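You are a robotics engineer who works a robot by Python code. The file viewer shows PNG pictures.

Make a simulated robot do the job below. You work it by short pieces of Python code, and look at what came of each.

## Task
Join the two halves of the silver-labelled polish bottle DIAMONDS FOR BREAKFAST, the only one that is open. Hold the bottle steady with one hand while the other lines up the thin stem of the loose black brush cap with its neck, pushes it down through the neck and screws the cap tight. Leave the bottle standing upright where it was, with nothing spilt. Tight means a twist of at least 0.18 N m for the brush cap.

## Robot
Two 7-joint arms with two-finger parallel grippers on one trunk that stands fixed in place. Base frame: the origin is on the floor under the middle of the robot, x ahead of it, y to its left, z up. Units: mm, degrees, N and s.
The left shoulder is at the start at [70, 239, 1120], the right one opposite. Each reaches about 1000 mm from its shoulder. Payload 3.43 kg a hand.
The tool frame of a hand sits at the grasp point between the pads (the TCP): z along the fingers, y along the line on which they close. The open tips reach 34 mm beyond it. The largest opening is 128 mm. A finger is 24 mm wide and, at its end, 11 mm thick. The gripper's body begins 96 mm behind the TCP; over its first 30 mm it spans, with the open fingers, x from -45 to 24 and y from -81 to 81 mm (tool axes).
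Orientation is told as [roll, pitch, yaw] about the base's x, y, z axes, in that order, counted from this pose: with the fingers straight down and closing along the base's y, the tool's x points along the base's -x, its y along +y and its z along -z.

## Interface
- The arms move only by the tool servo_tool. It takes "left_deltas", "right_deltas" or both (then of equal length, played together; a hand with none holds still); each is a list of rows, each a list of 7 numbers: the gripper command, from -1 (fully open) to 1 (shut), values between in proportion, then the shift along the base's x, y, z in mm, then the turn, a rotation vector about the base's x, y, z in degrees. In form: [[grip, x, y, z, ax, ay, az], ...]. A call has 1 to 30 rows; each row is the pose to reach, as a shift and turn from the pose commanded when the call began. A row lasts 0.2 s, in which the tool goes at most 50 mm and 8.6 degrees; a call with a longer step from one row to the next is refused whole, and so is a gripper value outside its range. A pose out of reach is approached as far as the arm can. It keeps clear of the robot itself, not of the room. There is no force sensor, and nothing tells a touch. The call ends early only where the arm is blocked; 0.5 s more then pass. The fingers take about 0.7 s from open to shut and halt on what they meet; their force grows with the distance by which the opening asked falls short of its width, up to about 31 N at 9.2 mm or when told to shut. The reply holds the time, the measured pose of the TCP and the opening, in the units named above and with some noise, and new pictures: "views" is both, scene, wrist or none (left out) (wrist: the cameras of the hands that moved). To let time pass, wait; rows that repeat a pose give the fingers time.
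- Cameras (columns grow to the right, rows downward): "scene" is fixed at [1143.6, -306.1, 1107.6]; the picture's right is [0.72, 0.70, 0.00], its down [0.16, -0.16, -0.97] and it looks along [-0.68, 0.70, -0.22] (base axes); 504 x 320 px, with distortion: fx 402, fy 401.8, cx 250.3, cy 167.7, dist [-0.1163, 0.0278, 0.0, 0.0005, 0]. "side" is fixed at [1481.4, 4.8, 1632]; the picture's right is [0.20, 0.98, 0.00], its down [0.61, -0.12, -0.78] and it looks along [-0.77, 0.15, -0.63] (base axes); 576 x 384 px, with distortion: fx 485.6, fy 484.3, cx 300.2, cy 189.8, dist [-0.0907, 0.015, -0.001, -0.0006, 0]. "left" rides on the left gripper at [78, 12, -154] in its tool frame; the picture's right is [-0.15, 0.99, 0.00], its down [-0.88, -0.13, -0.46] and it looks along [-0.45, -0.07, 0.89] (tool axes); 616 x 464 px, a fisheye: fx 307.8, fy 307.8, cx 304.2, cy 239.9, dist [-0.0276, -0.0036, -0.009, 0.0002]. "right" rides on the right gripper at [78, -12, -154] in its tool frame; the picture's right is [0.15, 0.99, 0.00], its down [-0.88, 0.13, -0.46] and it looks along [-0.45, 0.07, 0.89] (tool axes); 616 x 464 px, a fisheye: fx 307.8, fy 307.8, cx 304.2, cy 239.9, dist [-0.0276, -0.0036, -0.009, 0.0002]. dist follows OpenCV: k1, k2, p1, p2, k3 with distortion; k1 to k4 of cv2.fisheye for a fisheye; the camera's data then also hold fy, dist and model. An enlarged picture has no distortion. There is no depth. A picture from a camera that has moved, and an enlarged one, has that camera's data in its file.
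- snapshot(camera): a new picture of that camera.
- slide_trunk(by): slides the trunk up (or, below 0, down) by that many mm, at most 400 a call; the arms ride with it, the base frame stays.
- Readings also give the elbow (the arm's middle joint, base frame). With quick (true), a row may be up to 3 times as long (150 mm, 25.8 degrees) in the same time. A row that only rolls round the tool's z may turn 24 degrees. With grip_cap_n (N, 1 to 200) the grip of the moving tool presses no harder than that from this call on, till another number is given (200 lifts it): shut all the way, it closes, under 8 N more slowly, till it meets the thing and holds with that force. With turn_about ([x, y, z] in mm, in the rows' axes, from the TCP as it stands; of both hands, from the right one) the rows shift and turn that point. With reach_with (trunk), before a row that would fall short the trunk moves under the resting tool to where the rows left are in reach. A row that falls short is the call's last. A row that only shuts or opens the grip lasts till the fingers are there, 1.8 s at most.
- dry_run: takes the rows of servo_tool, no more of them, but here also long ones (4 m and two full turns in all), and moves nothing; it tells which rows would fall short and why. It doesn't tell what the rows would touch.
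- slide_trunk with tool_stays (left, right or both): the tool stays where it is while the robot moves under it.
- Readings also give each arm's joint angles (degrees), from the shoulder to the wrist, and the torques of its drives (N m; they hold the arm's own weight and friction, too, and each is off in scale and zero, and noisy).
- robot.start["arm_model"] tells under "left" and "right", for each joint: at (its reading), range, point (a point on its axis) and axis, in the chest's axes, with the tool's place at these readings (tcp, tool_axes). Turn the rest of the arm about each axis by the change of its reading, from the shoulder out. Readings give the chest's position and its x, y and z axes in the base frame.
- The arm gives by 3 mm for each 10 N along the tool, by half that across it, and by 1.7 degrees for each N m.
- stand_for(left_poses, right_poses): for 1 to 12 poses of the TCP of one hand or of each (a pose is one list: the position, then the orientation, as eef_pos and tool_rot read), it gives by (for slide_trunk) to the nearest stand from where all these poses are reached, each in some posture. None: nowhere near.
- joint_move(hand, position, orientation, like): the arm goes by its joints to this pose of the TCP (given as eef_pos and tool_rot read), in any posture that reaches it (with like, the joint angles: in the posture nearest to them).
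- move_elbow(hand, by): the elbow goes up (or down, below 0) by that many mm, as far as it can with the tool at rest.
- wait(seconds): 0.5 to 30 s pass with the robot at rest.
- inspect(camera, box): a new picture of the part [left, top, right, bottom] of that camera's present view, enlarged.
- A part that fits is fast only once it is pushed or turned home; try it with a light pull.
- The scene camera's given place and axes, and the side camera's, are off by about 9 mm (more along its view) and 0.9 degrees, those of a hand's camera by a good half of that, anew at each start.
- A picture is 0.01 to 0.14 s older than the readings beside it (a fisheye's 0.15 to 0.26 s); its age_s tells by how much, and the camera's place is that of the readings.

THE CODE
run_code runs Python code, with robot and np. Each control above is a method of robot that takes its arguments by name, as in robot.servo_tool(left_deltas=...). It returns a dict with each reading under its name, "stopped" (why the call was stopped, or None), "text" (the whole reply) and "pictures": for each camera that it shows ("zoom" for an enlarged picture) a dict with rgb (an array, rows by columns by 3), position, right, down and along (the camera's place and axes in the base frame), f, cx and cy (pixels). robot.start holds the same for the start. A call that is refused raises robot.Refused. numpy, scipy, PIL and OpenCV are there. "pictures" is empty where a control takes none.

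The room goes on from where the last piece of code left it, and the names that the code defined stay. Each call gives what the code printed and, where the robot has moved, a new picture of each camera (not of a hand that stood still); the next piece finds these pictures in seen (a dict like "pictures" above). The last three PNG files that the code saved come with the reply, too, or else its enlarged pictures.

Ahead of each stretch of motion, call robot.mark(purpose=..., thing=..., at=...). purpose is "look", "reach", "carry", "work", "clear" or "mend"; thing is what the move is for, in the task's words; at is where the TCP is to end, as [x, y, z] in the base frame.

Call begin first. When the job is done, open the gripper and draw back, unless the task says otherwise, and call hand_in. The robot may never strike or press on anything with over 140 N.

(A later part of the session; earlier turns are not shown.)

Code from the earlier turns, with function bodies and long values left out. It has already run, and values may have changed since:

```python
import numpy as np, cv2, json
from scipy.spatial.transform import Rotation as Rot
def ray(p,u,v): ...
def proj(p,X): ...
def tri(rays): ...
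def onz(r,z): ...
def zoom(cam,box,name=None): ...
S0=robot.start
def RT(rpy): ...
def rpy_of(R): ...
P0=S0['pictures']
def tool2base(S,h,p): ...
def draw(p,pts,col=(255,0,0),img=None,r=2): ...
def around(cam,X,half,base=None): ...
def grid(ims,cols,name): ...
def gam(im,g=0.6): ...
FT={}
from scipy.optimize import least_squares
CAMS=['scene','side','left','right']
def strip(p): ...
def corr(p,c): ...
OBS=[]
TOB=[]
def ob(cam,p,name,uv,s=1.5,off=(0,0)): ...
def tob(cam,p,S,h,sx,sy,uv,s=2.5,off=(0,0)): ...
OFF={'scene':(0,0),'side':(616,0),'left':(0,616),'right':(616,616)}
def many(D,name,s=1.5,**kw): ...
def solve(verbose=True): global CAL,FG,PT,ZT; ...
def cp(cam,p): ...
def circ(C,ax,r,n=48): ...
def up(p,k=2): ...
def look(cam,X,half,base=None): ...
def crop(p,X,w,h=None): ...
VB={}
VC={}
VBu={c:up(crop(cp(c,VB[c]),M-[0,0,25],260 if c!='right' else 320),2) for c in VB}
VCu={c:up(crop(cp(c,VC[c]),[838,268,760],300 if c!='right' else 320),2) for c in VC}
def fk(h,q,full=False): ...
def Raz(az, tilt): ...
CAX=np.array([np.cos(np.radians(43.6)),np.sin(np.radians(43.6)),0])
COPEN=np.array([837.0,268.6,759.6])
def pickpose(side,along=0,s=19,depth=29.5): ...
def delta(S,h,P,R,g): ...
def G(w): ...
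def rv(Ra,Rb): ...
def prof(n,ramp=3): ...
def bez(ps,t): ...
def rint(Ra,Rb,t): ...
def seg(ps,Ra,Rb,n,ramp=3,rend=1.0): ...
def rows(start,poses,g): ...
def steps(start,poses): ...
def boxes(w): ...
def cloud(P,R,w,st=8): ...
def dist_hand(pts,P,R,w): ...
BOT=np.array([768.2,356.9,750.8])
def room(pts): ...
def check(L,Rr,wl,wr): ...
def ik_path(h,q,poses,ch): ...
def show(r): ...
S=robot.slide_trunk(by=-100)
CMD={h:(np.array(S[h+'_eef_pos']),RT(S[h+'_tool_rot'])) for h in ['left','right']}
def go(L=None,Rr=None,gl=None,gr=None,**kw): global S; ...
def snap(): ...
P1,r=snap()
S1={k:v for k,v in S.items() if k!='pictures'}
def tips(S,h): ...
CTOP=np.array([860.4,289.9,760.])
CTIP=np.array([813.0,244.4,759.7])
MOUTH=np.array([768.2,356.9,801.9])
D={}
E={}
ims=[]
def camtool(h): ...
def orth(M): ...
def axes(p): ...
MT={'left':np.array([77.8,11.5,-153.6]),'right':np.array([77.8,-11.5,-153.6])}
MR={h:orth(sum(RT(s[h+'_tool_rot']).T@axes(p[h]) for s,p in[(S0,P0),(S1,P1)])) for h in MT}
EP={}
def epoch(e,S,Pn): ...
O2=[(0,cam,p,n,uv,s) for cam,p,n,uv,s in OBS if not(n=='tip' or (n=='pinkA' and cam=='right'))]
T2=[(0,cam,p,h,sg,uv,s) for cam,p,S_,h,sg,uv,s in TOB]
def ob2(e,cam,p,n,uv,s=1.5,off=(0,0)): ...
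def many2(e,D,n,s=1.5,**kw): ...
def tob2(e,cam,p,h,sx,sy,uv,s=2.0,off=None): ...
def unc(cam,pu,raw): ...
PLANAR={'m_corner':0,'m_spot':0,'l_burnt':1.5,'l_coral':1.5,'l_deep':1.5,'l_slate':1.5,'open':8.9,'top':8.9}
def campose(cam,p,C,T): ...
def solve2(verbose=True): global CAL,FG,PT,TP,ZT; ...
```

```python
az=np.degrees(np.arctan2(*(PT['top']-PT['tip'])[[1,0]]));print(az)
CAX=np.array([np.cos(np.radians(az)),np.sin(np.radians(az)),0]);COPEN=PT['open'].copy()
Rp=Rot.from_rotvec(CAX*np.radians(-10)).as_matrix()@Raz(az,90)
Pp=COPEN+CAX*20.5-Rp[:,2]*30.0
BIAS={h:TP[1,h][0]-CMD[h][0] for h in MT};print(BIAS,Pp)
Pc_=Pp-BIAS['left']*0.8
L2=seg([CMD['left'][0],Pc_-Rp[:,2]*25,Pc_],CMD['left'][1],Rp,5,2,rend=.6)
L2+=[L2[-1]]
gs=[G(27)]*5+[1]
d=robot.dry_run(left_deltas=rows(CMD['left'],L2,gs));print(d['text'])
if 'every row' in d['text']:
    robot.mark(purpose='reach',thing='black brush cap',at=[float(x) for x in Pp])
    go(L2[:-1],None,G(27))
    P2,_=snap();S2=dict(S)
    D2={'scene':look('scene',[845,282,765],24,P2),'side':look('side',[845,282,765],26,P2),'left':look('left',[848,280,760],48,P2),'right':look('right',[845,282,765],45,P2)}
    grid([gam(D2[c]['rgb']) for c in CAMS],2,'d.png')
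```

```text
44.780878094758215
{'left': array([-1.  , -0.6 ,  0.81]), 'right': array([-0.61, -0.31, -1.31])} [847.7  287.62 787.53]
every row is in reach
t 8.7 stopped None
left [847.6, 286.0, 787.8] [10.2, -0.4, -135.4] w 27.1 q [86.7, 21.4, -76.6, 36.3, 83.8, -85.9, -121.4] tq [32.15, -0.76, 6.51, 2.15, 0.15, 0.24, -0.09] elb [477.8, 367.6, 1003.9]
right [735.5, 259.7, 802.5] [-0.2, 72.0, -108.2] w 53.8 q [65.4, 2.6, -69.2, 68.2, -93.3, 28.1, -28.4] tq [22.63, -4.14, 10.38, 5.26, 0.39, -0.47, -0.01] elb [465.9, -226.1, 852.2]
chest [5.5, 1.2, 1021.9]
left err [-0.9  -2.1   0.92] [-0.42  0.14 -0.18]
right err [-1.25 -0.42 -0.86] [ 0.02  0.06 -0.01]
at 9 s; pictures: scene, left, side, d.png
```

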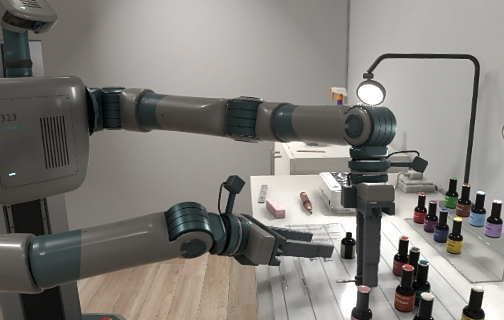

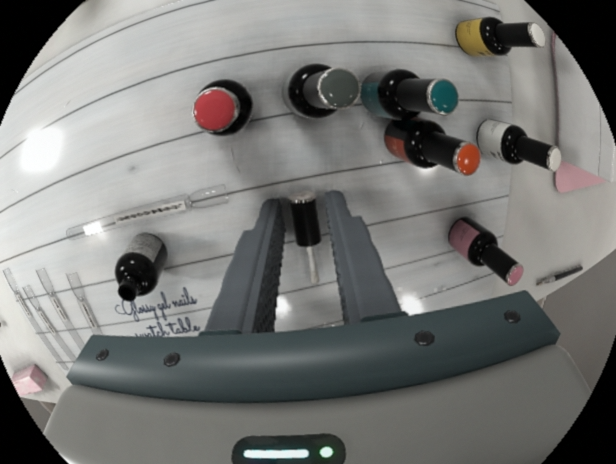

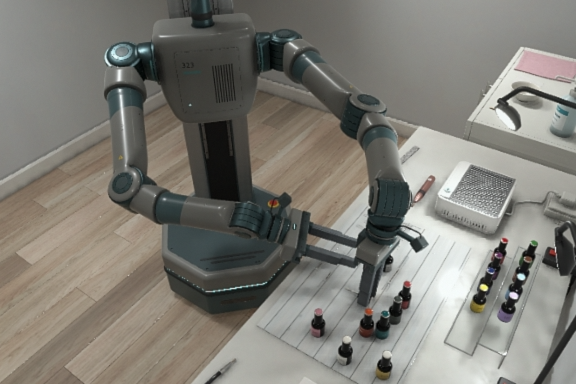

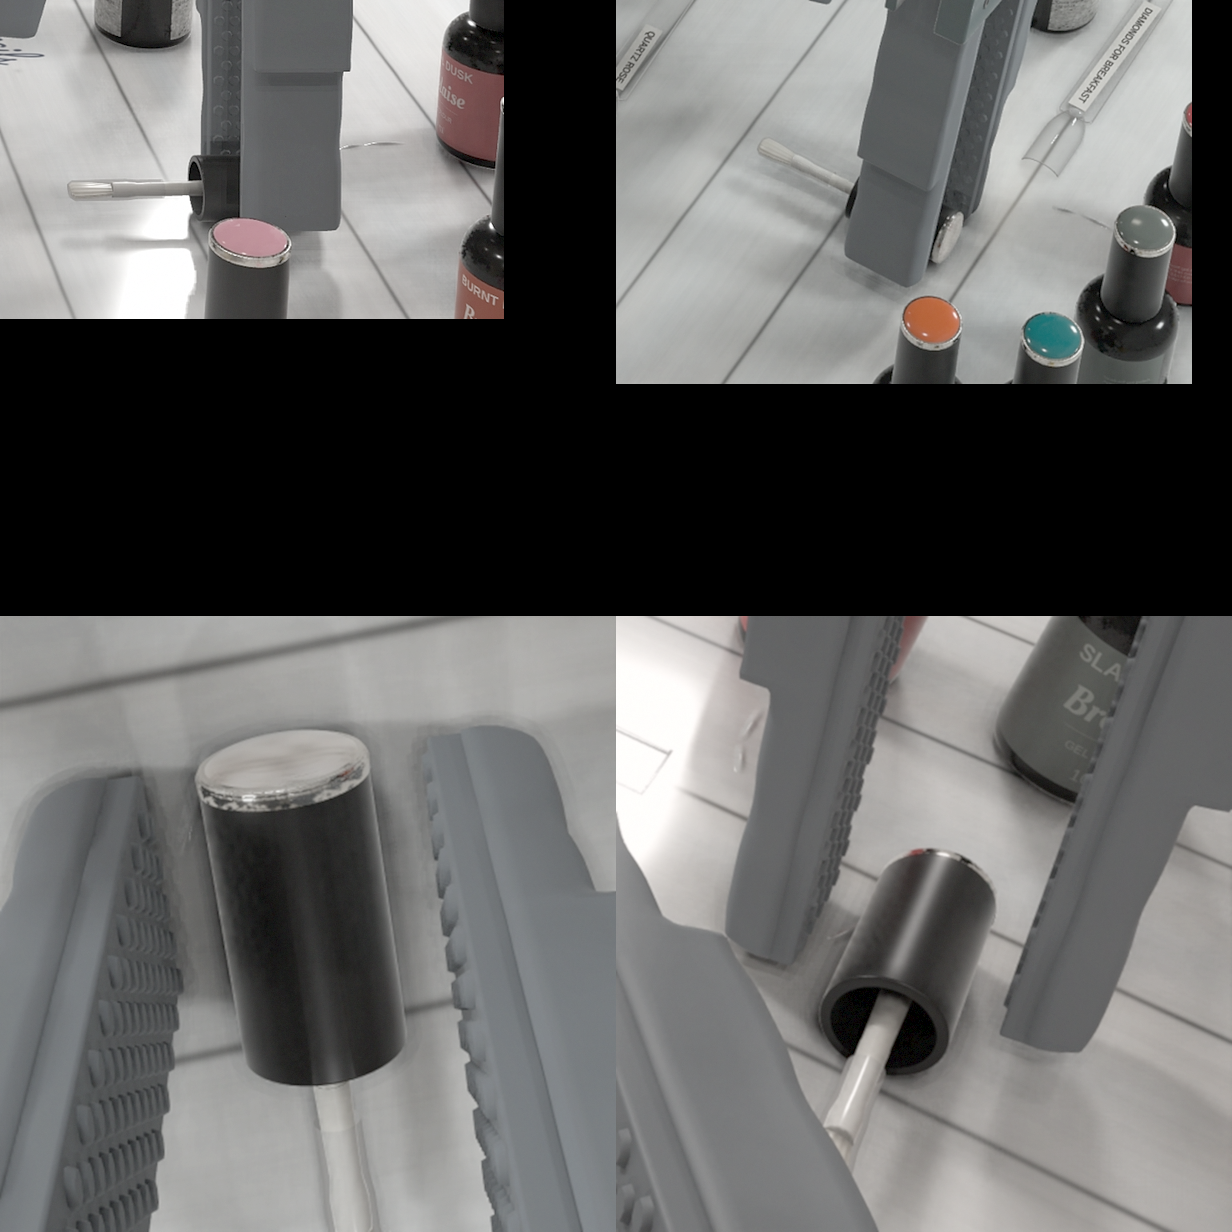

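```python
go([CMD['left']],None,1)
P3,_=snap();S3=dict(S)
D3={'scene':look('scene',[845,282,765],24,P3),'side':look('side',[845,282,765],26,P3),'left':look('left',[843,275,760],52,P3),'right':look('right',[845,282,765],45,P3)}
grid([gam(D3[c]['rgb']) for c in CAMS],2,'d.png')
```

```text
t 9.6 stopped None
left [847.5, 286.1, 787.3] [10.2, -0.5, -135.4] w 16.0 q [86.7, 21.4, -76.6, 36.1, 83.8, -86.0, -121.5] tq [31.89, -0.37, 6.08, 1.82, 0.25, 0.12, -0.09] elb [477.8, 367.6, 1003.9]
right [735.5, 259.7, 802.5] [-0.2, 72.0, -108.1] w 53.8 q [65.4, 2.6, -69.2, 68.1, -93.3, 28.2, -28.4] tq [22.41, -4.04, 9.87, 5.64, 0.27, -0.55, -0.06] elb [465.9, -226.1, 852.2]
chest [5.5, 1.3, 1021.9]
left err [-1.   -2.    0.42] [-0.49  0.21 -0.18]
right err [-1.25 -0.42 -0.86] [0.02 0.06 0.09]
at 10 s; pictures: scene, left, side, d.png
```

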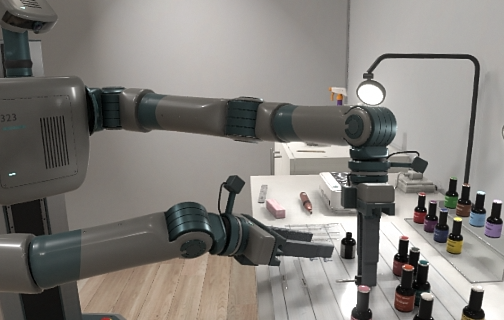

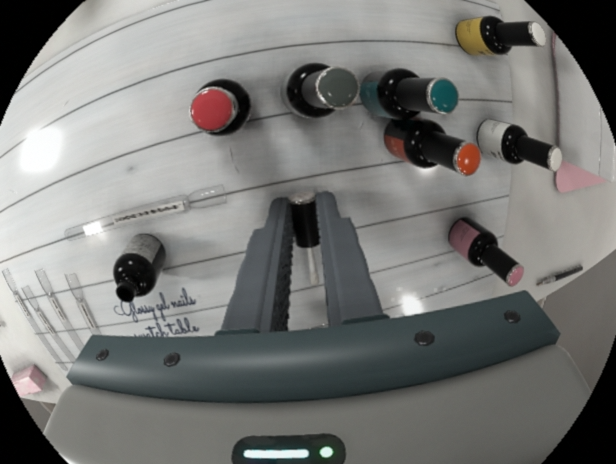

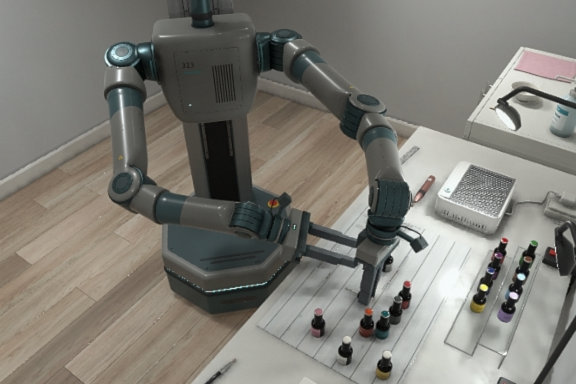

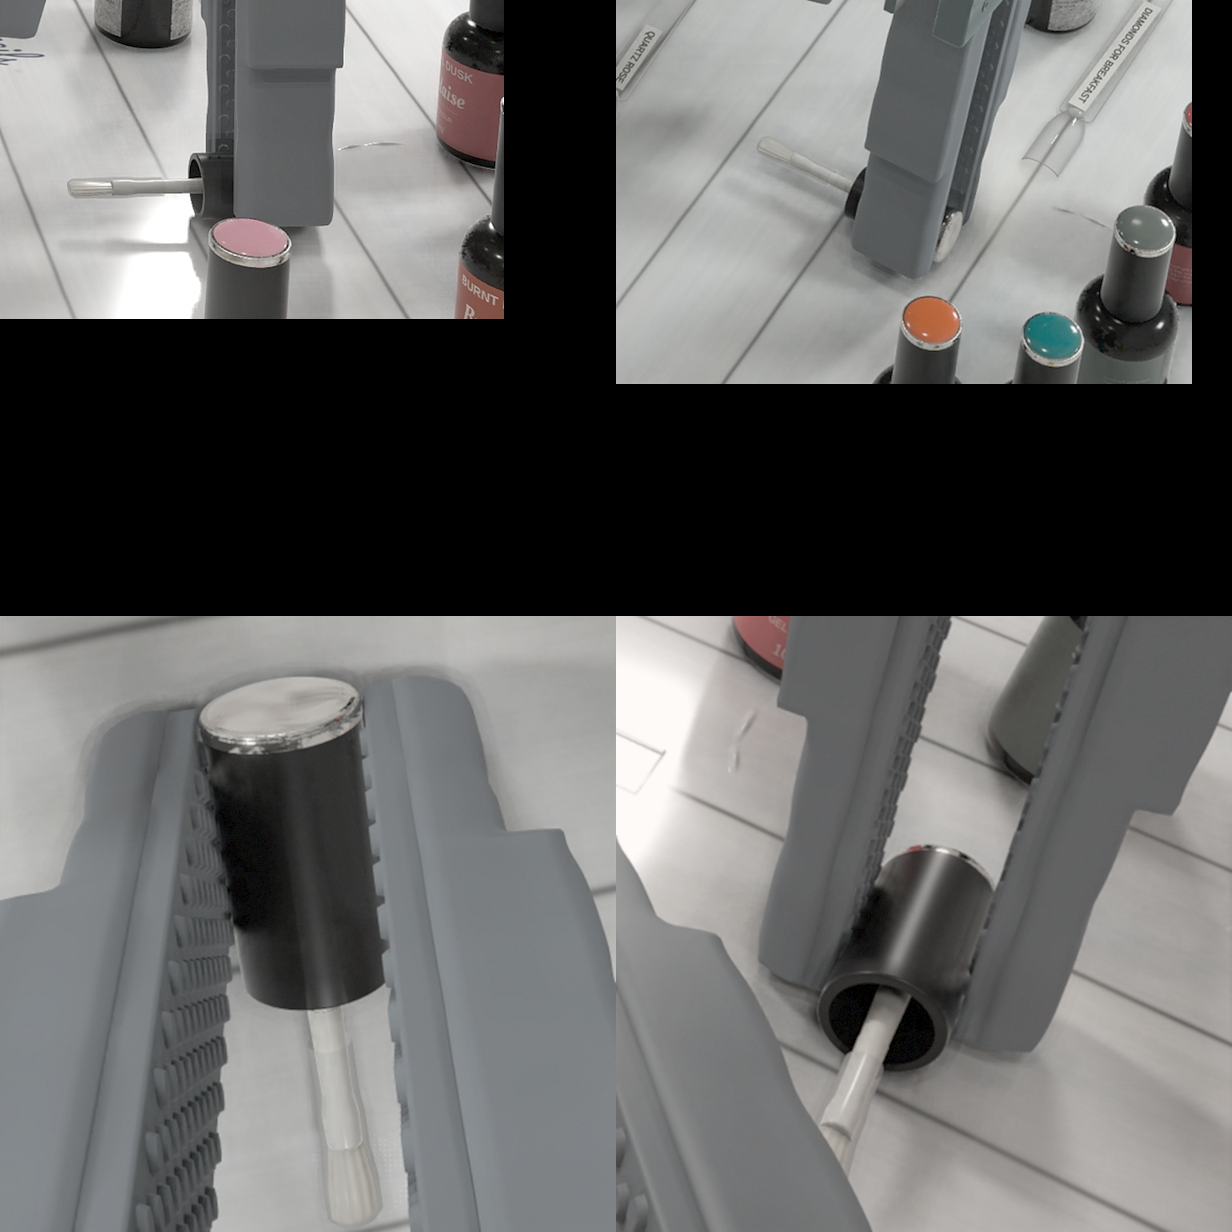

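```python
BOT=np.array([PT['mouth'][0],PT['mouth'][1],ZT]);MOUTH=PT['mouth'].copy()
Rh=Raz(72,18);Ph=BOT+[0,0,20]-Rh[:,2]*22
Phc=Ph-np.array([-.8,-.35,-1.1])
Ri=Raz(3,0);Pi=MOUTH+[0,0,20+34+19.6]-Ri[:,2]*29.7
Pa,Ra=CMD['left']
n=19
ts=prof(n,3)
L3=[(bez([Pa,Pa-Ra[:,2]*100,Pa-Ra[:,2]*135+[-25,0,0],Pi+[15,-12,25],Pi],t),rint(Ra,Ri,float(np.clip((t-.07)/.93,0,1)))) for t in ts]
R3=[CMD['right']]*6+seg([CMD['right'][0],Phc],CMD['right'][1],Rh,n-6,3)
print(steps(CMD['left'],L3),check(L3,R3,16,54))
capT=np.array([[x,0,29.7] for x in np.linspace(-54,13,15)])
print([ (round(min(room(capT@R.T+P).values())),round(dist_hand(capT@R.T+P,*r,54))) for (P,R),r in zip(L3,R3)])
d=robot.dry_run(left_deltas=rows(CMD['left'],L3,1),right_deltas=rows(CMD['right'],R3,G(54)));print(d['text'])
print(ik_path('left',S['left_joint angles'],L3,np.array(S['chest position']))[::3].round())
```

```text
(np.float64(19.5), np.float64(6.3)) {'hands': (35.0, 18), 'L_red': (38.3, 4), 'L_grey': (43.2, 3), 'L_table': (5.4, 0), 'R_open': (11.4, 15), 'R_table': (4.3, 18)}
[(13, 44), (24, 38), (38, 33), (46, 29), (44, 25), (47, 25), (54, 27), (62, 31), (64, 34), (58, 37), (51, 40), (44, 41), (37, 42), (31, 44), (27, 45), (23, 45), (21, 45), (19, 44), (18, 44)]
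every row is in reach
[[  87.   20.  -77.   33.   84.  -86. -123.]
 [  89.   28.  -78.   53.   80.  -84. -114.]
 [  90.   39.  -81.   79.   67.  -78. -104.]
 [  89.   47.  -84.   98.   48.  -72.  -97.]
 [  85.   54.  -87.  111.   24.  -68.  -90.]
 [  76.   60.  -89.  117.   -6.  -62.  -83.]
 [  70.   61.  -89.  116.  -22.  -60.  -78.]]
at 10 s; pictures: scene, side
```

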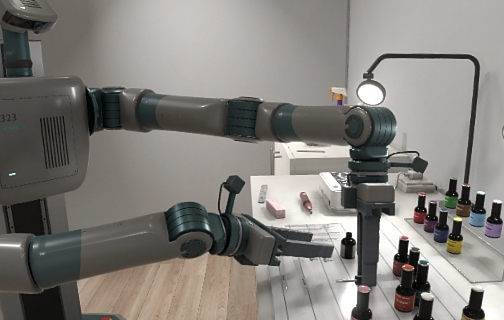

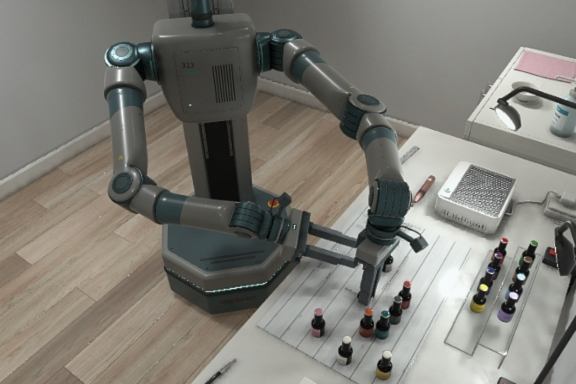

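```python
robot.mark(purpose='carry',thing='black brush cap to above the neck of the polish bottle; right hand reaches round the bottle',at=[float(x) for x in Pi])
go(L3,R3,1,G(54))
P4,_=snap();S4=dict(S)
D4={'scene':look('scene',[768,358,815],36,P4),'side':look('side',[768,358,815],34,P4),'left':look('left',[768,358,835],60,P4),'right':look('right',[768,358,790],75,P4)}
grid([gam(D4[c]['rgb']) for c in CAMS],2,'d.png')
```

```text
t 14.7 stopped None
left [737.5, 355.9, 876.5] [16.0, 89.7, -161.3] w 16.0 q [72.2, 61.7, -89.9, 117.1, -20.8, -59.8, -78.5] tq [18.59, 3.38, 11.05, 1.76, -0.86, -0.15, -0.12] elb [289.5, 600.7, 946.0]
right [761.0, 337.7, 777.3] [-0.2, 72.1, -108.0] w 53.8 q [65.3, -12.6, -63.0, 43.8, -83.2, 30.1, -49.7] tq [21.49, -5.67, 7.3, 5.12, 0.22, -0.41, -0.12] elb [450.1, -115.4, 858.3]
chest [3.7, 3.6, 1016.3]
left err [-0.6  -0.54  2.58] [-0.1   0.28 -0.3 ]
right err [-1.09 -0.75  0.24] [0.11 0.03 0.19]
at 15 s; pictures: scene, right, left, side, d.png
```

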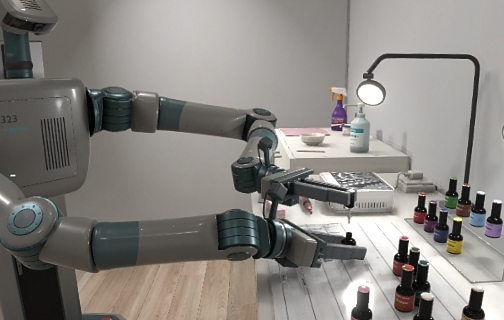

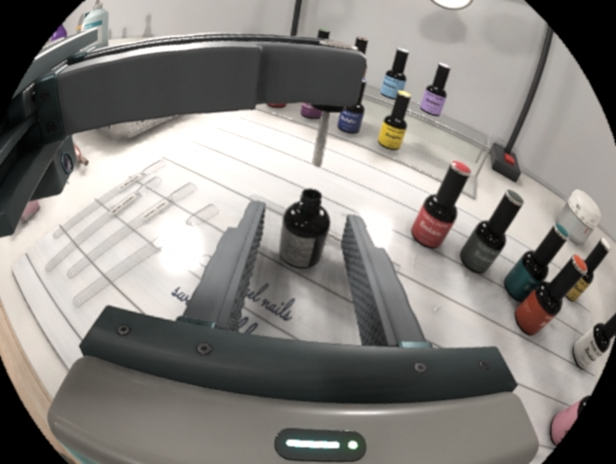

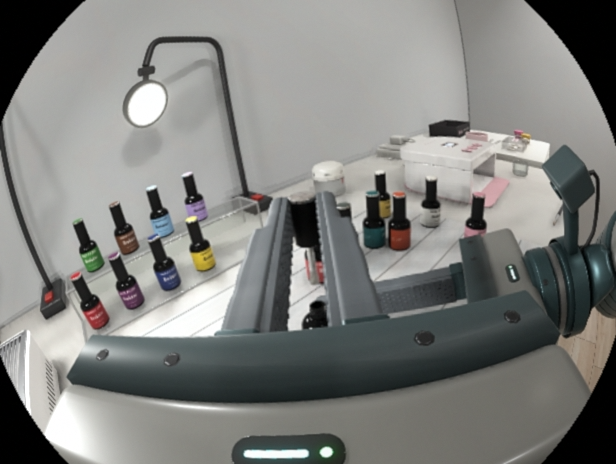

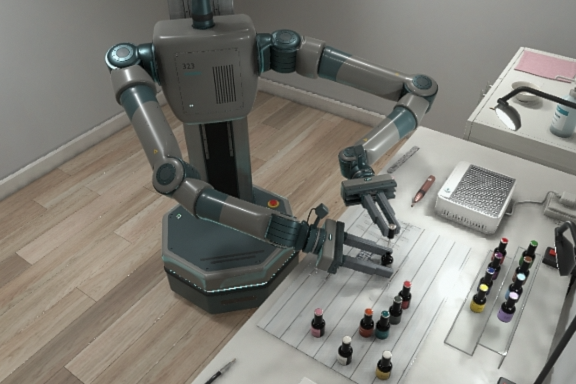

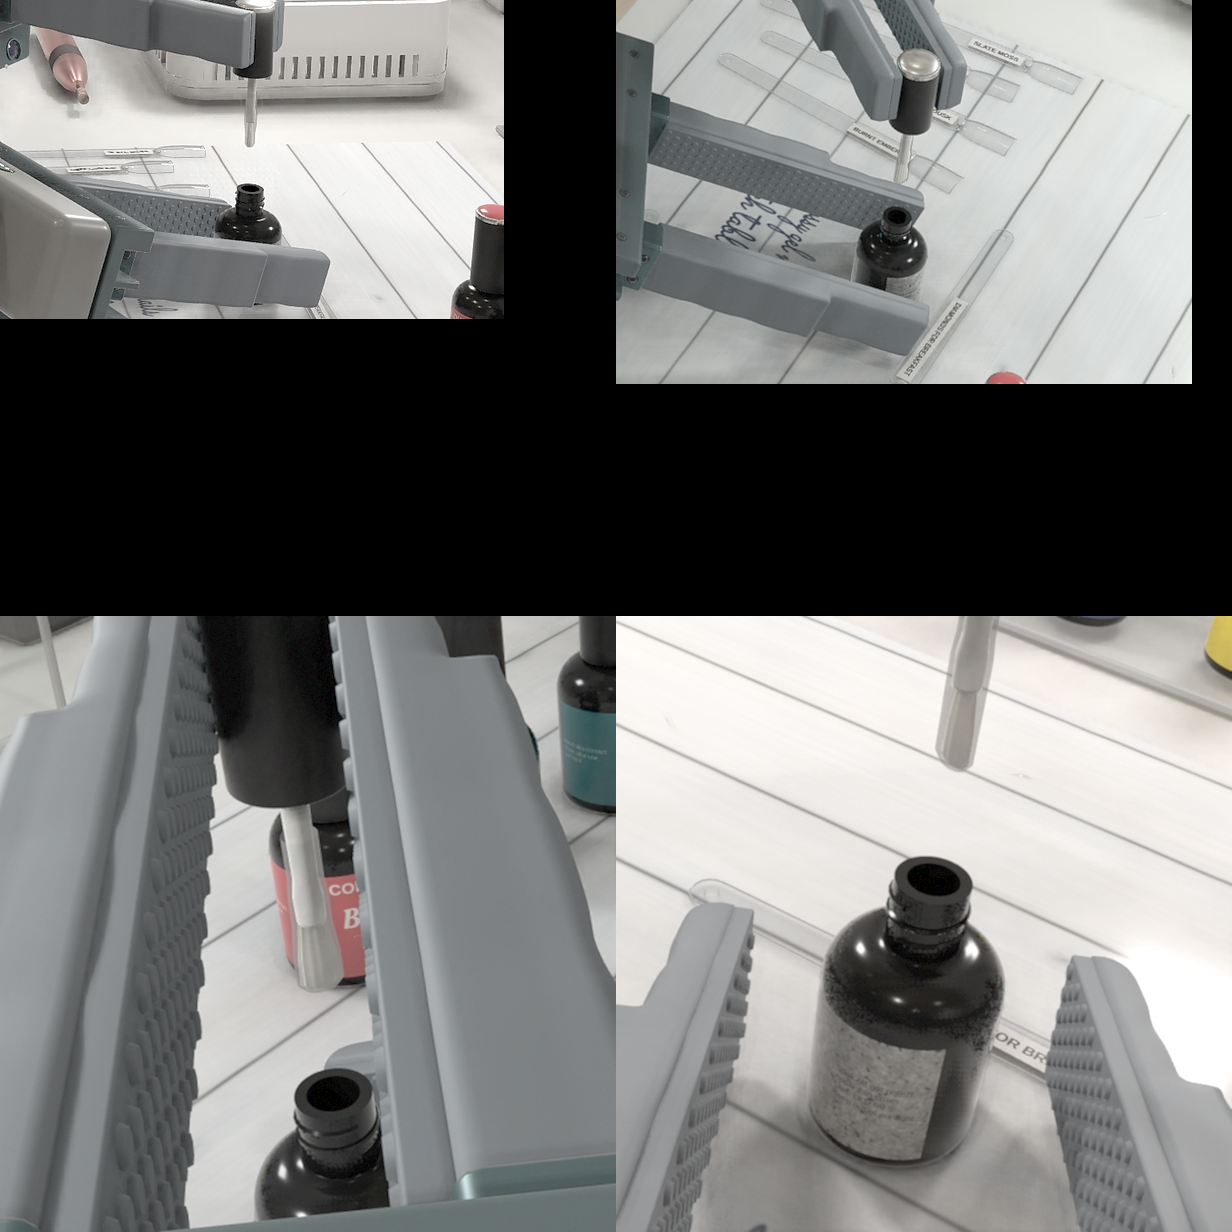

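```python
epoch(4,S4,P4)
many2(4,D4,'mouth',1.2,left=(334,1094),right=(933,880))
tob2(4,'right',D4['right'],'right',1,-1,(754,909),3);tob2(4,'right',D4['right'],'right',1,1,(1073,957),3)
F4={'scene':look('scene',[768,358,838],24,P4),'side':look('side',[768,358,838],24,P4),'left':look('left',[768,358,845],75,P4),'right':look('right',[768,358,845],75,P4)}
ims=[cv2.resize(gam(F4[c]['rgb']),None,fx=1,fy=1) for c in CAMS]
grid(ims,2,'d.png')
solve2(False)
for h in MT: print(h,TP[4,h][0],CMD[h][0],TP[4,h][1].T@(PT['mouth']-TP[4,h][0]))
print(PT['mouth'],ZT, TP[4,'right'][1].T@(PT['mouth']-[0,0,31]-TP[4,'right'][0]))
```

```text
left [737.88 355.98 875.74] [738.1  356.44 873.92] [-74.92  -0.55  30.28]
right [761.33 338.09 777.46] [762.09 338.45 777.06] [28.55  0.1  12.66]
[767.83 357.88 800.72] 749.5570683283509 [-0.95  0.12 22.2 ]
at 15 s; pictures: d.png
```

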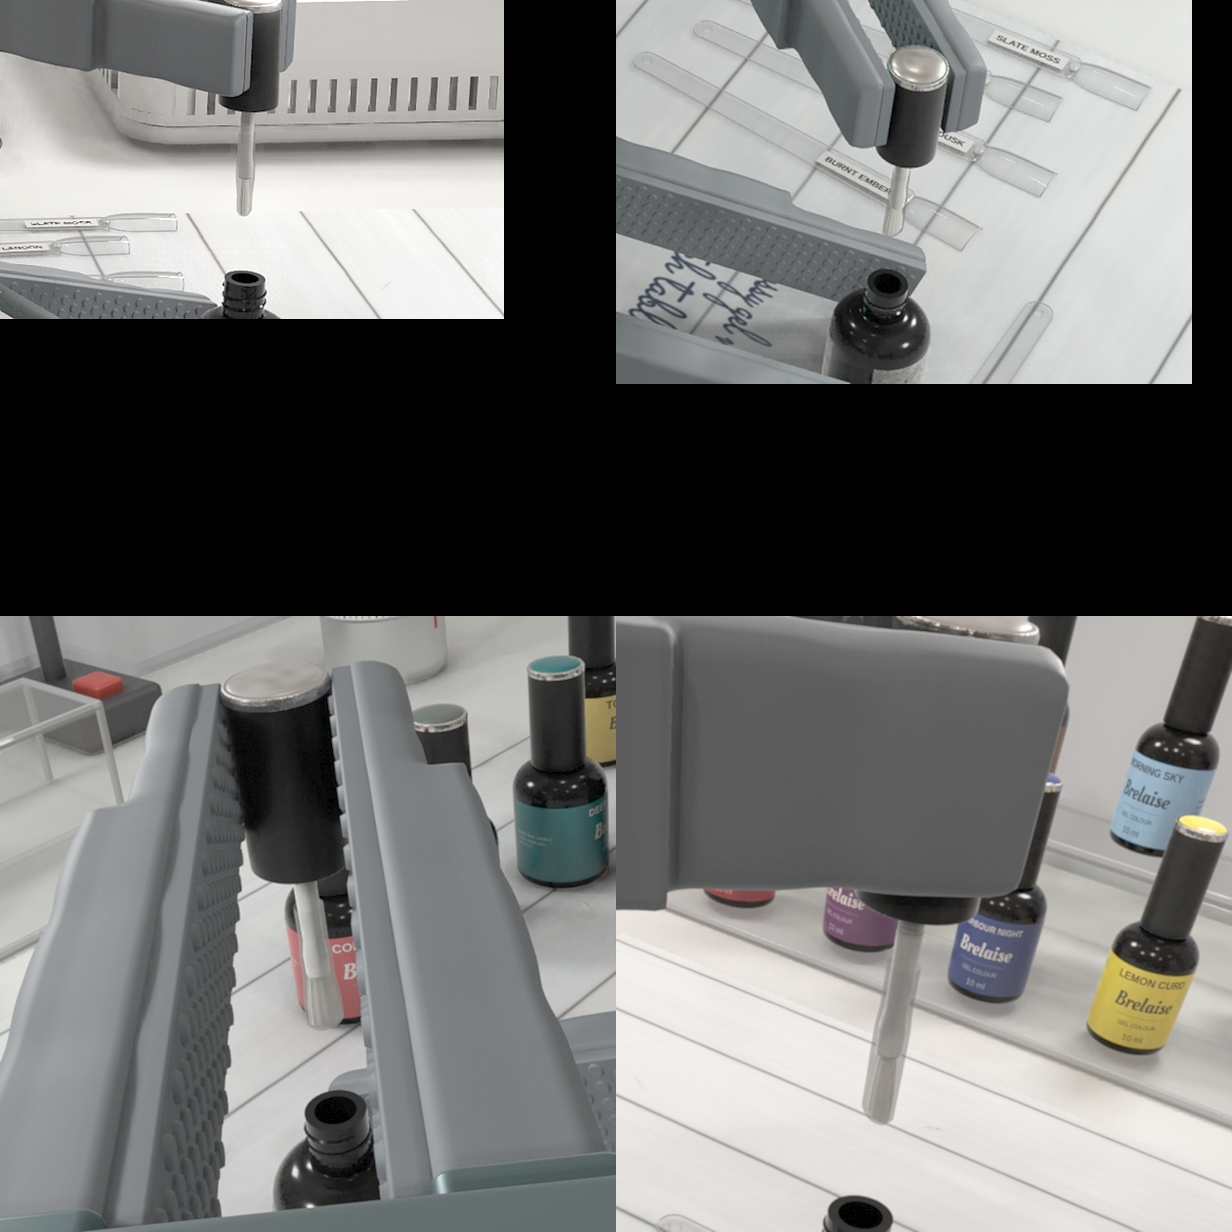

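```python
robot.mark(purpose='reach',thing='polish bottle DIAMONDS FOR BREAKFAST, to hold it steady',at=[float(x) for x in Ph])
go(None,[CMD['right']],None,1)
P5,_=snap();S5=dict(S);epoch(5,S5,P5)
def views(Pn,X,hs=(24,24,62,62)):
    return {c:look(c,X,h,Pn) for c,h in zip(CAMS,hs)}
F5={'scene':look('scene',[768,358,828],26,P5),'side':look('side',[768,358,835],24,P5),'left':look('left',[768,358,838],68,P5),'right':look('right',[768,358,830],62,P5)}
F5['scene']=up(F5['scene'],2);F5['side']=up(F5['side'],2)
for c in ['scene','side']:
    q=F5[c];w=616;x0=(q['rgb'].shape[1]-w)//2;y0=(q['rgb'].shape[0]-w)//2
    q['rgb']=q['rgb'][y0:y0+w,x0:x0+w].copy();q['cx']-=x0;q['cy']-=y0
grid([gam(F5[c]['rgb']) for c in CAMS],2,'d.png')
```

```text
t 15.7 stopped None
left [737.9, 355.5, 876.6] [14.6, 89.8, -162.8] w 16.0 q [72.2, 61.7, -89.9, 117.0, -20.7, -59.8, -78.5] tq [18.08, 3.45, 10.94, 2.27, -1.01, -0.26, -0.09] elb [289.5, 600.7, 946.0]
right [761.1, 337.8, 777.5] [-0.5, 72.0, -108.4] w 27.0 q [65.4, -12.7, -63.1, 43.7, -83.2, 30.3, -49.5] tq [23.01, -6.84, 7.56, 6.22, 0.48, -0.55, -0.05] elb [453.3, -118.1, 862.2]
chest [3.8, 3.5, 1016.3]
left err [-0.2  -0.94  2.68] [-0.06  0.19 -0.4 ]
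right err [-0.99 -0.65  0.44] [0.05 0.15 0.08]
at 16 s; pictures: scene, right, side, d.png
```

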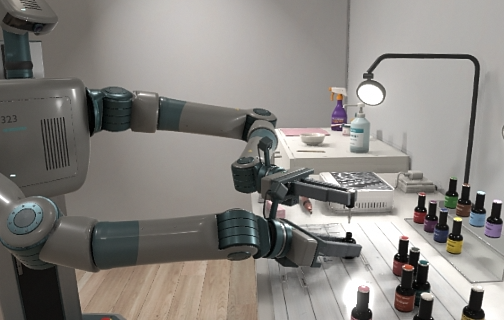

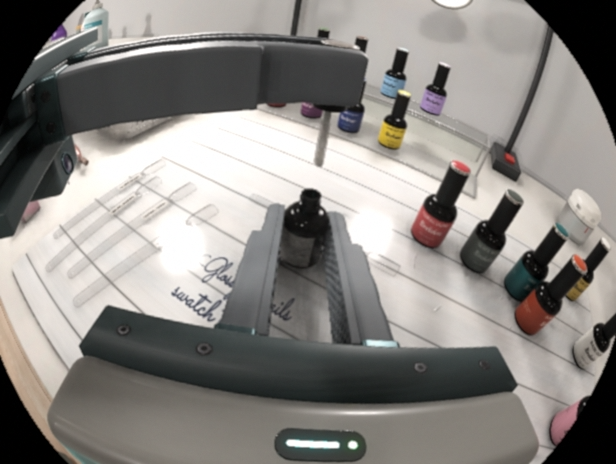

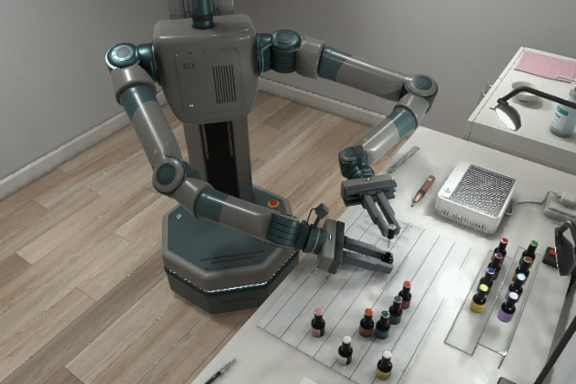

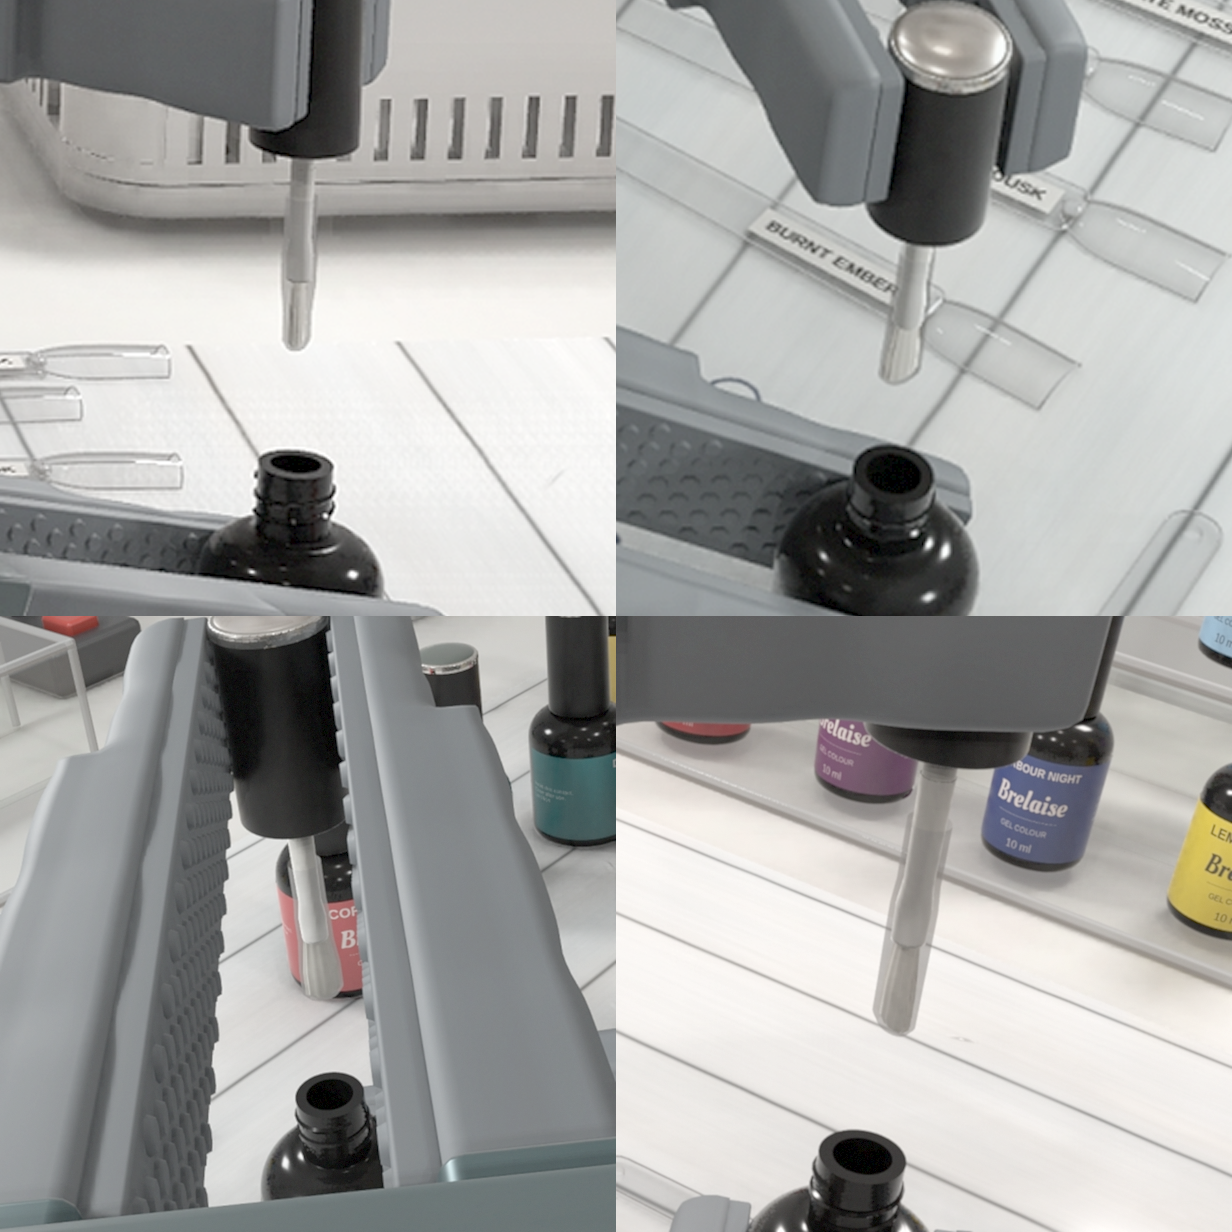

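```python
many2(5,F5,'mouth5',1.3,scene=(295.5,464),side=(893.5,472),left=(330,1095),right=(862,1155))
many2(5,F5,'tip5',2,scene=(295.5,346),side=(899,376),left=(323,991),right=(893,1026))
many2(5,F5,'ferr5',2.5,scene=(298,281),side=(908,324),left=(314,938),right=(910,941))
many2(5,F5,'open5',2.5,scene=(305,145),side=(928,210),left=(290,809),right=(948,742))
many2(5,F5,'top5',3,side=(951,44))
many2(4,F4,'top5',3,left=(274,684))
solve2(False)
for n in['mouth','mouth5','tip5','ferr5','open5','top5']: print(n,PT[n],TP[5,'left'][1].T@(PT[n]-TP[5,'left'][0]))
def CP(e,cam,p): return campose(cam,p,CAL[cam],TP.get((e,cam)))
ims=[]
for c in CAMS:
    p=CP(5,c,F5[c]);im=gam(p['rgb'])
    im=draw(p,[PT['mouth5']+[0,0,z] for z in range(0,100,4)],img=im,r=1.2)
    im=draw(p,list(circ(PT['open5'],[0,0,1],8.75,24))+list(circ(PT['mouth5'],[0,0,1],6,16)),img=im,col=(0,255,0),r=1)
    ims.append(im)
grid(ims,2,'d.png')
print(TP[5,'left'][0],CMD['left'][0],rv(Ri,TP[5,'left'][1]))
```

```text
mouth [767.76 357.91 800.78] [-74.98  -1.16  29.61]
mouth5 [767.5  358.45 800.69] [-75.07  -1.71  29.37]
tip5 [767.71 356.71 821.72] [-54.05   0.04  29.45]
ferr5 [767.71 356.8  832.74] [-43.03  -0.03  29.43]
open5 [767.7  357.07 855.71] [-20.05  -0.3   29.37]
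top5 [766.77 356.97 887.32] [11.55 -0.24 28.35]
[738.43 355.42 875.84] [738.1  356.44 873.92] [-0.02  0.15 -0.37]
at 16 s; pictures: d.png
```

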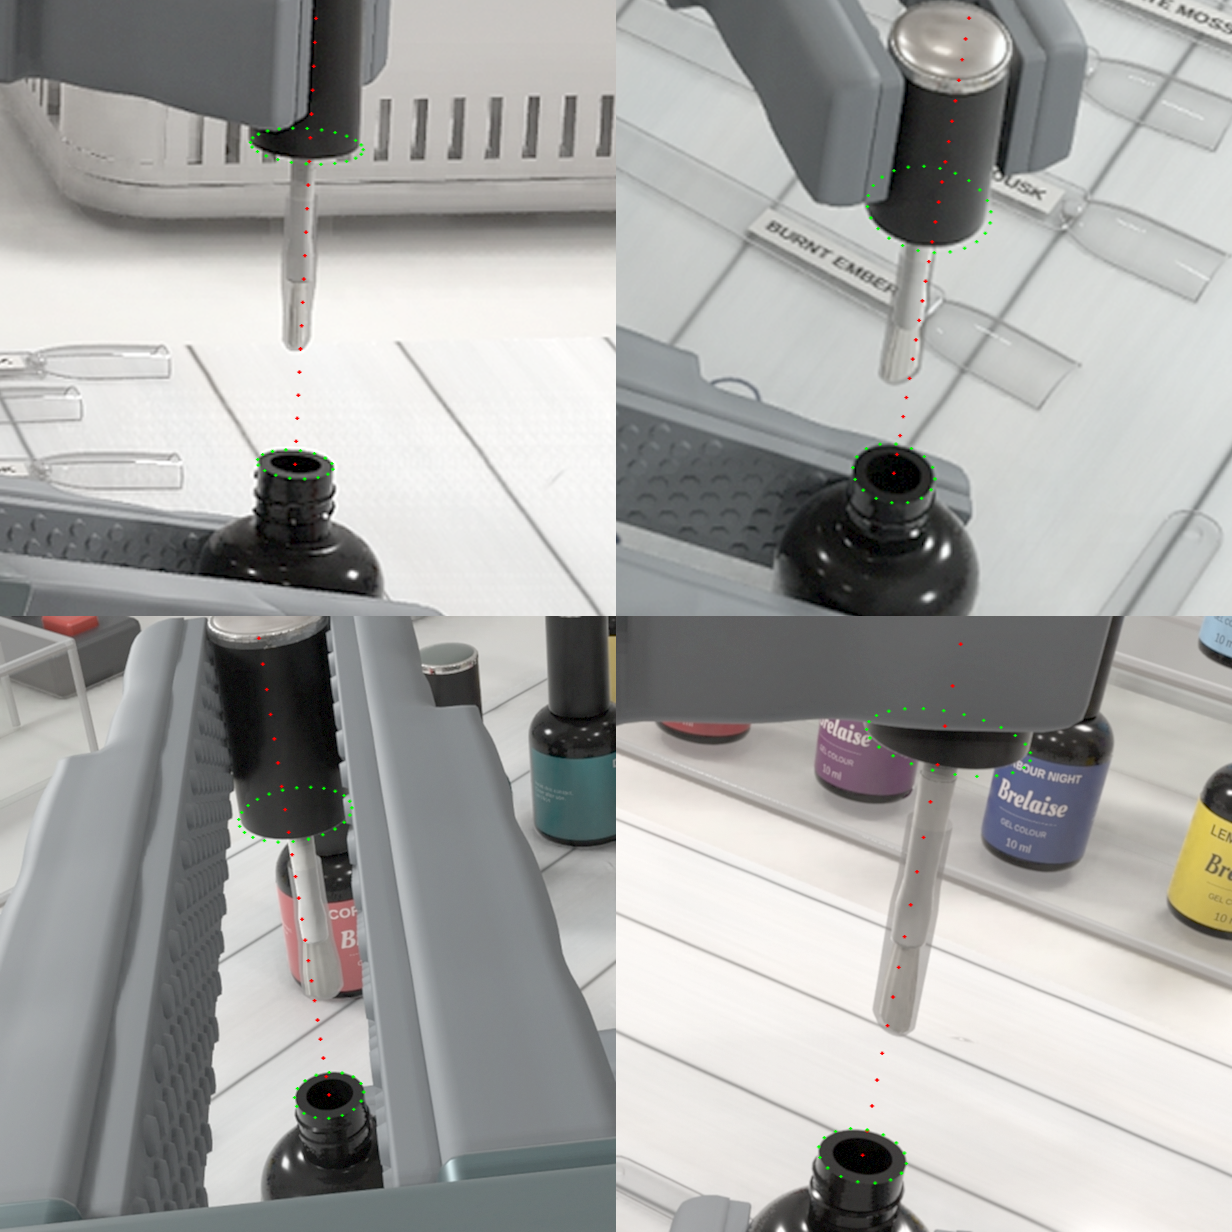

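```python
Pa,Ra=CMD['left']
Pb=Pa+[-0.25,1.7,-18]
robot.mark(purpose='carry',thing='black brush cap: line its stem up with the neck',at=[float(x) for x in Pb])
go(seg([Pa,Pa+[-0.25,1.7,-7],Pb],Ra,Ra,4,1),None,1)
def stop_views(e,X,hs=(20,20,45,45)):
    Pn,_=snap();epoch(e,S,Pn);F={}
    for c,h in zip(CAMS,hs):
        p=campose(c,Pn[c],CAL[c],EP[e][c][:2] if c in MT else None);u,v=proj(p,X);H,W=p['rgb'].shape[:2]
        q=zoom(c,[max(0,u-h),max(0,v-h),min(W,u+h),min(H,v+h)])
        if c in('scene','side'):
            q=up(q,2);w=616;x0=(q['rgb'].shape[1]-w)//2;y0=(q['rgb'].shape[0]-w)//2
            q['rgb']=q['rgb'][y0:y0+w,x0:x0+w].copy();q['cx']-=x0;q['cy']-=y0
        F[c]=q
    for h in MT: TP[e,h]=EP[e][h][:2]
    grid([gam(F[c]['rgb']) for c in CAMS],2,'d.png')
    return F
F6=stop_views(6,[767.5,358.4,812],(20,20,40,40))
```

```text
t 17.2 stopped None
left [737.5, 356.4, 858.2] [12.4, 89.8, -165.1] w 16.0 q [70.1, 61.4, -90.0, 116.0, -23.3, -59.7, -76.8] tq [17.94, 3.56, 10.51, 2.75, -1.0, -0.29, -0.07] elb [291.3, 599.2, 936.3]
right [761.0, 337.9, 777.5] [-0.5, 72.0, -108.4] w 27.0 q [65.4, -12.7, -63.1, 43.7, -83.2, 30.3, -49.5] tq [22.72, -5.87, 7.25, 6.31, 0.45, -0.45, -0.03] elb [453.3, -118.1, 862.2]
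chest [3.8, 3.5, 1016.3]
left err [-0.35 -1.74  2.28] [-0.05  0.19 -0.5 ]
right err [-1.09 -0.55  0.44] [0.05 0.15 0.08]
at 17 s; pictures: scene, left, side, d.png
```

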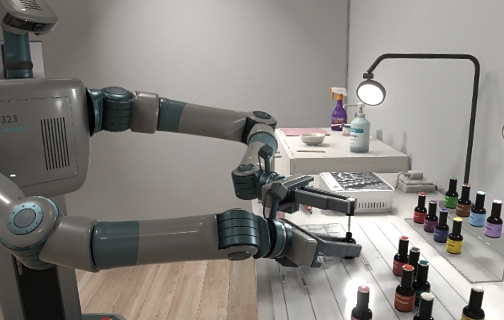

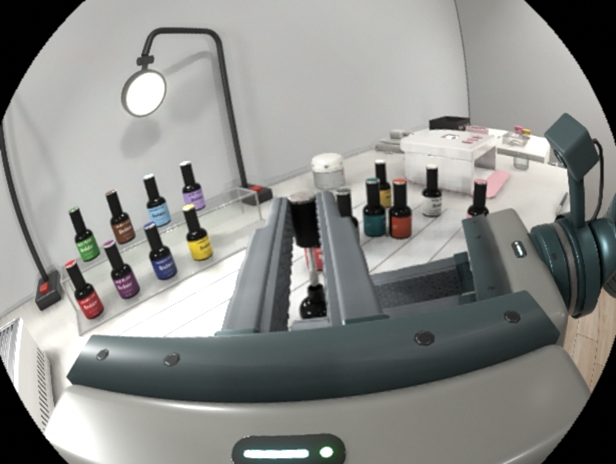

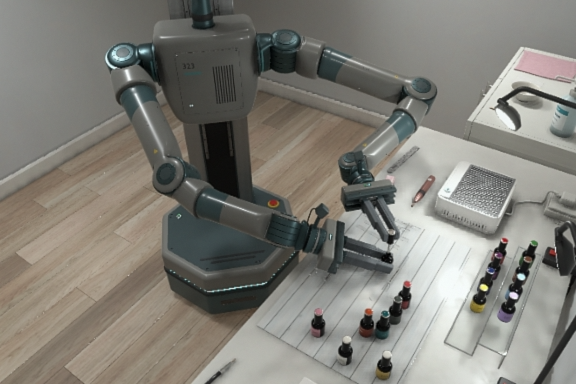

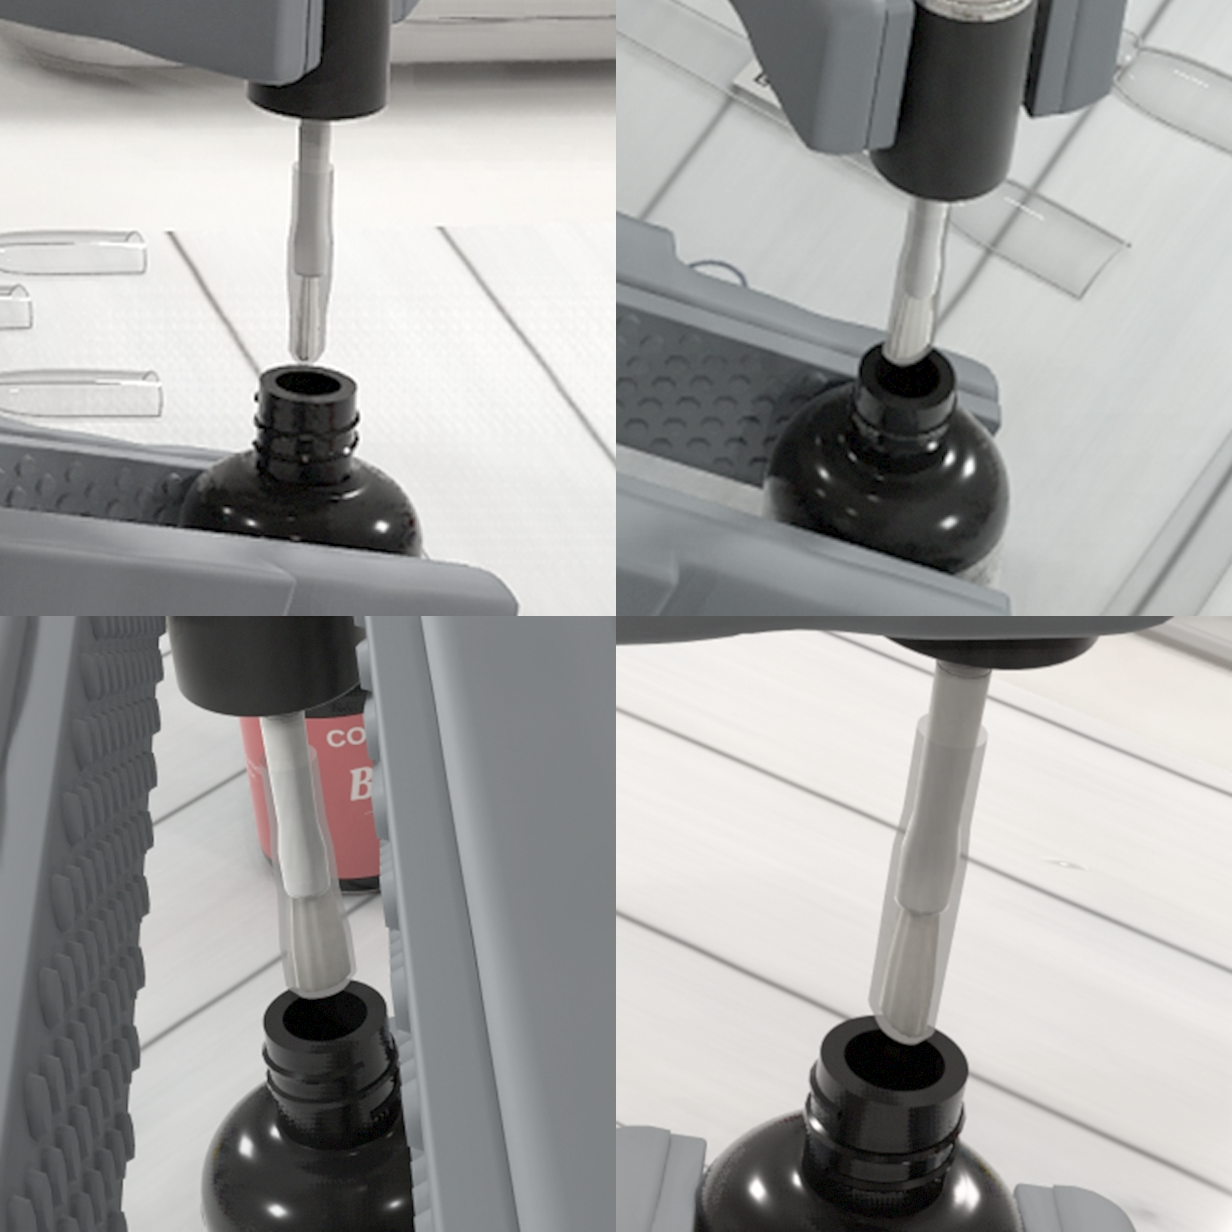

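```python
def tri4(e,F,**kw):
    return tri([ray(CP(e,c,F[c]),*(np.array(uv,float)-OFF[c])) for c,uv in kw.items()])
def rel(e,F,ref,refobs,obs):
    # triangulate obs, after shifting each view so that refobs hits the 3D point ref
    rs=[]
    for c,uv in obs.items():
        p=CP(e,c,F[c]);sh=proj(p,ref)-(np.array(refobs[c],float)-OFF[c]);rs.append(ray(p,*(np.array(uv,float)-OFF[c]+sh)))
    return tri(rs)
mo=dict(scene=(307.5,381),side=(907,374),left=(325,1015),right=(894,1060))
M6=tri4(6,F6,**mo);print(M6)
for n,o in dict(tip=dict(scene=(307.5,358),side=(908,355),left=(321,985),right=(902,1030)),ferr=dict(scene=(311,273),side=(920,291),left=(307,890),right=(924,905)),open=dict(scene=(317,104),side=(939,163),left=(268,680))).items():
    X,e=rel(6,F6,M6[0],mo,o);print(n,X-M6[0],e)
Pl,Rl=TP[6,'left'];print(Pl,TP[6,'right'][0])
for dz in [38,42,44,46,48]:
    print(dz,check([(Pl-[0,0,dz],Rl)],[TP[6,'right']],16,27),check([(Pl-[0,0,dz],Rl)],[TP[6,'right']],26,27)['hands'])
```

```text
(array([767.32, 358.32, 800.68]), [0.6, 0.3, 0.5, 0.4])
tip [ 0.03 -0.22  3.29] [0.1, 0.1, 0.3, 0.2]
ferr [-0.12 -0.07 14.5 ] [0.1, 0.1, 0.1, 0.1]
open [-0.41  0.15 36.71] [0.2, 0.4, 0.4]
[737.77 356.42 858.23] [760.59 338.26 777.23]
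38 {'hands': (12.0, 0), 'L_open': (6.1, 0), 'L_blk1': (27.6, 0), 'L_table': (21.8, 0), 'R_open': (0.0, 0), 'R_table': (4.4, 0)} (10.2, 0)
42 {'hands': (8.4, 0), 'L_open': (2.1, 0), 'L_blk1': (27.6, 0), 'L_table': (17.8, 0), 'R_open': (0.0, 0), 'R_table': (4.4, 0)} (6.5, 0)
44 {'hands': (6.7, 0), 'L_open': (0.1, 0), 'L_blk1': (27.6, 0), 'L_table': (15.8, 0), 'R_open': (0.0, 0), 'R_table': (4.4, 0)} (4.6, 0)
46 {'hands': (4.9, 0), 'L_open': (0.0, 0), 'L_blk1': (27.6, 0), 'L_table': (13.8, 0), 'R_open': (0.0, 0), 'R_table': (4.4, 0)} (2.9, 0)
48 {'hands': (3.0, 0), 'L_open': (0.0, 0), 'L_blk1': (27.6, 0), 'L_table': (11.8, 0), 'R_open': (0.0, 0), 'R_table': (4.4, 0)} (1.5, 0)
at 17 s; pictures: none, as the robot has not moved
```

```python
Pa,Ra=CMD['left']
Pb=Pa+[0.2,0.1,-33]
robot.mark(purpose='work',thing='black brush cap: push its stem down through the neck',at=[float(x) for x in Pb])
go(seg([Pa,Pb],Ra,Ra,9,3),None,1)
F7=stop_views(7,[767.5,358.4,803],(20,20,40,40))
```

```text
t 19.4 stopped None
left [738.5, 357.9, 825.5] [16.4, 89.9, -160.9] w 16.0 q [66.4, 60.3, -90.2, 113.6, -27.9, -59.4, -73.7] tq [18.25, 5.16, 10.71, 2.45, -0.95, -0.31, -0.04] elb [290.2, 595.8, 920.4]
right [761.0, 337.9, 777.5] [-0.5, 72.0, -108.4] w 27.0 q [65.4, -12.7, -63.1, 43.7, -83.2, 30.3, -49.5] tq [23.17, -5.92, 7.08, 6.8, 0.39, -0.41, 0.04] elb [453.3, -118.1, 862.2]
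chest [3.9, 3.5, 1016.3]
left err [ 0.45 -0.34  2.58] [-0.03  0.09 -0.3 ]
right err [-1.09 -0.55  0.44] [0.05 0.15 0.08]
at 20 s; pictures: scene, left, side, d.png
```

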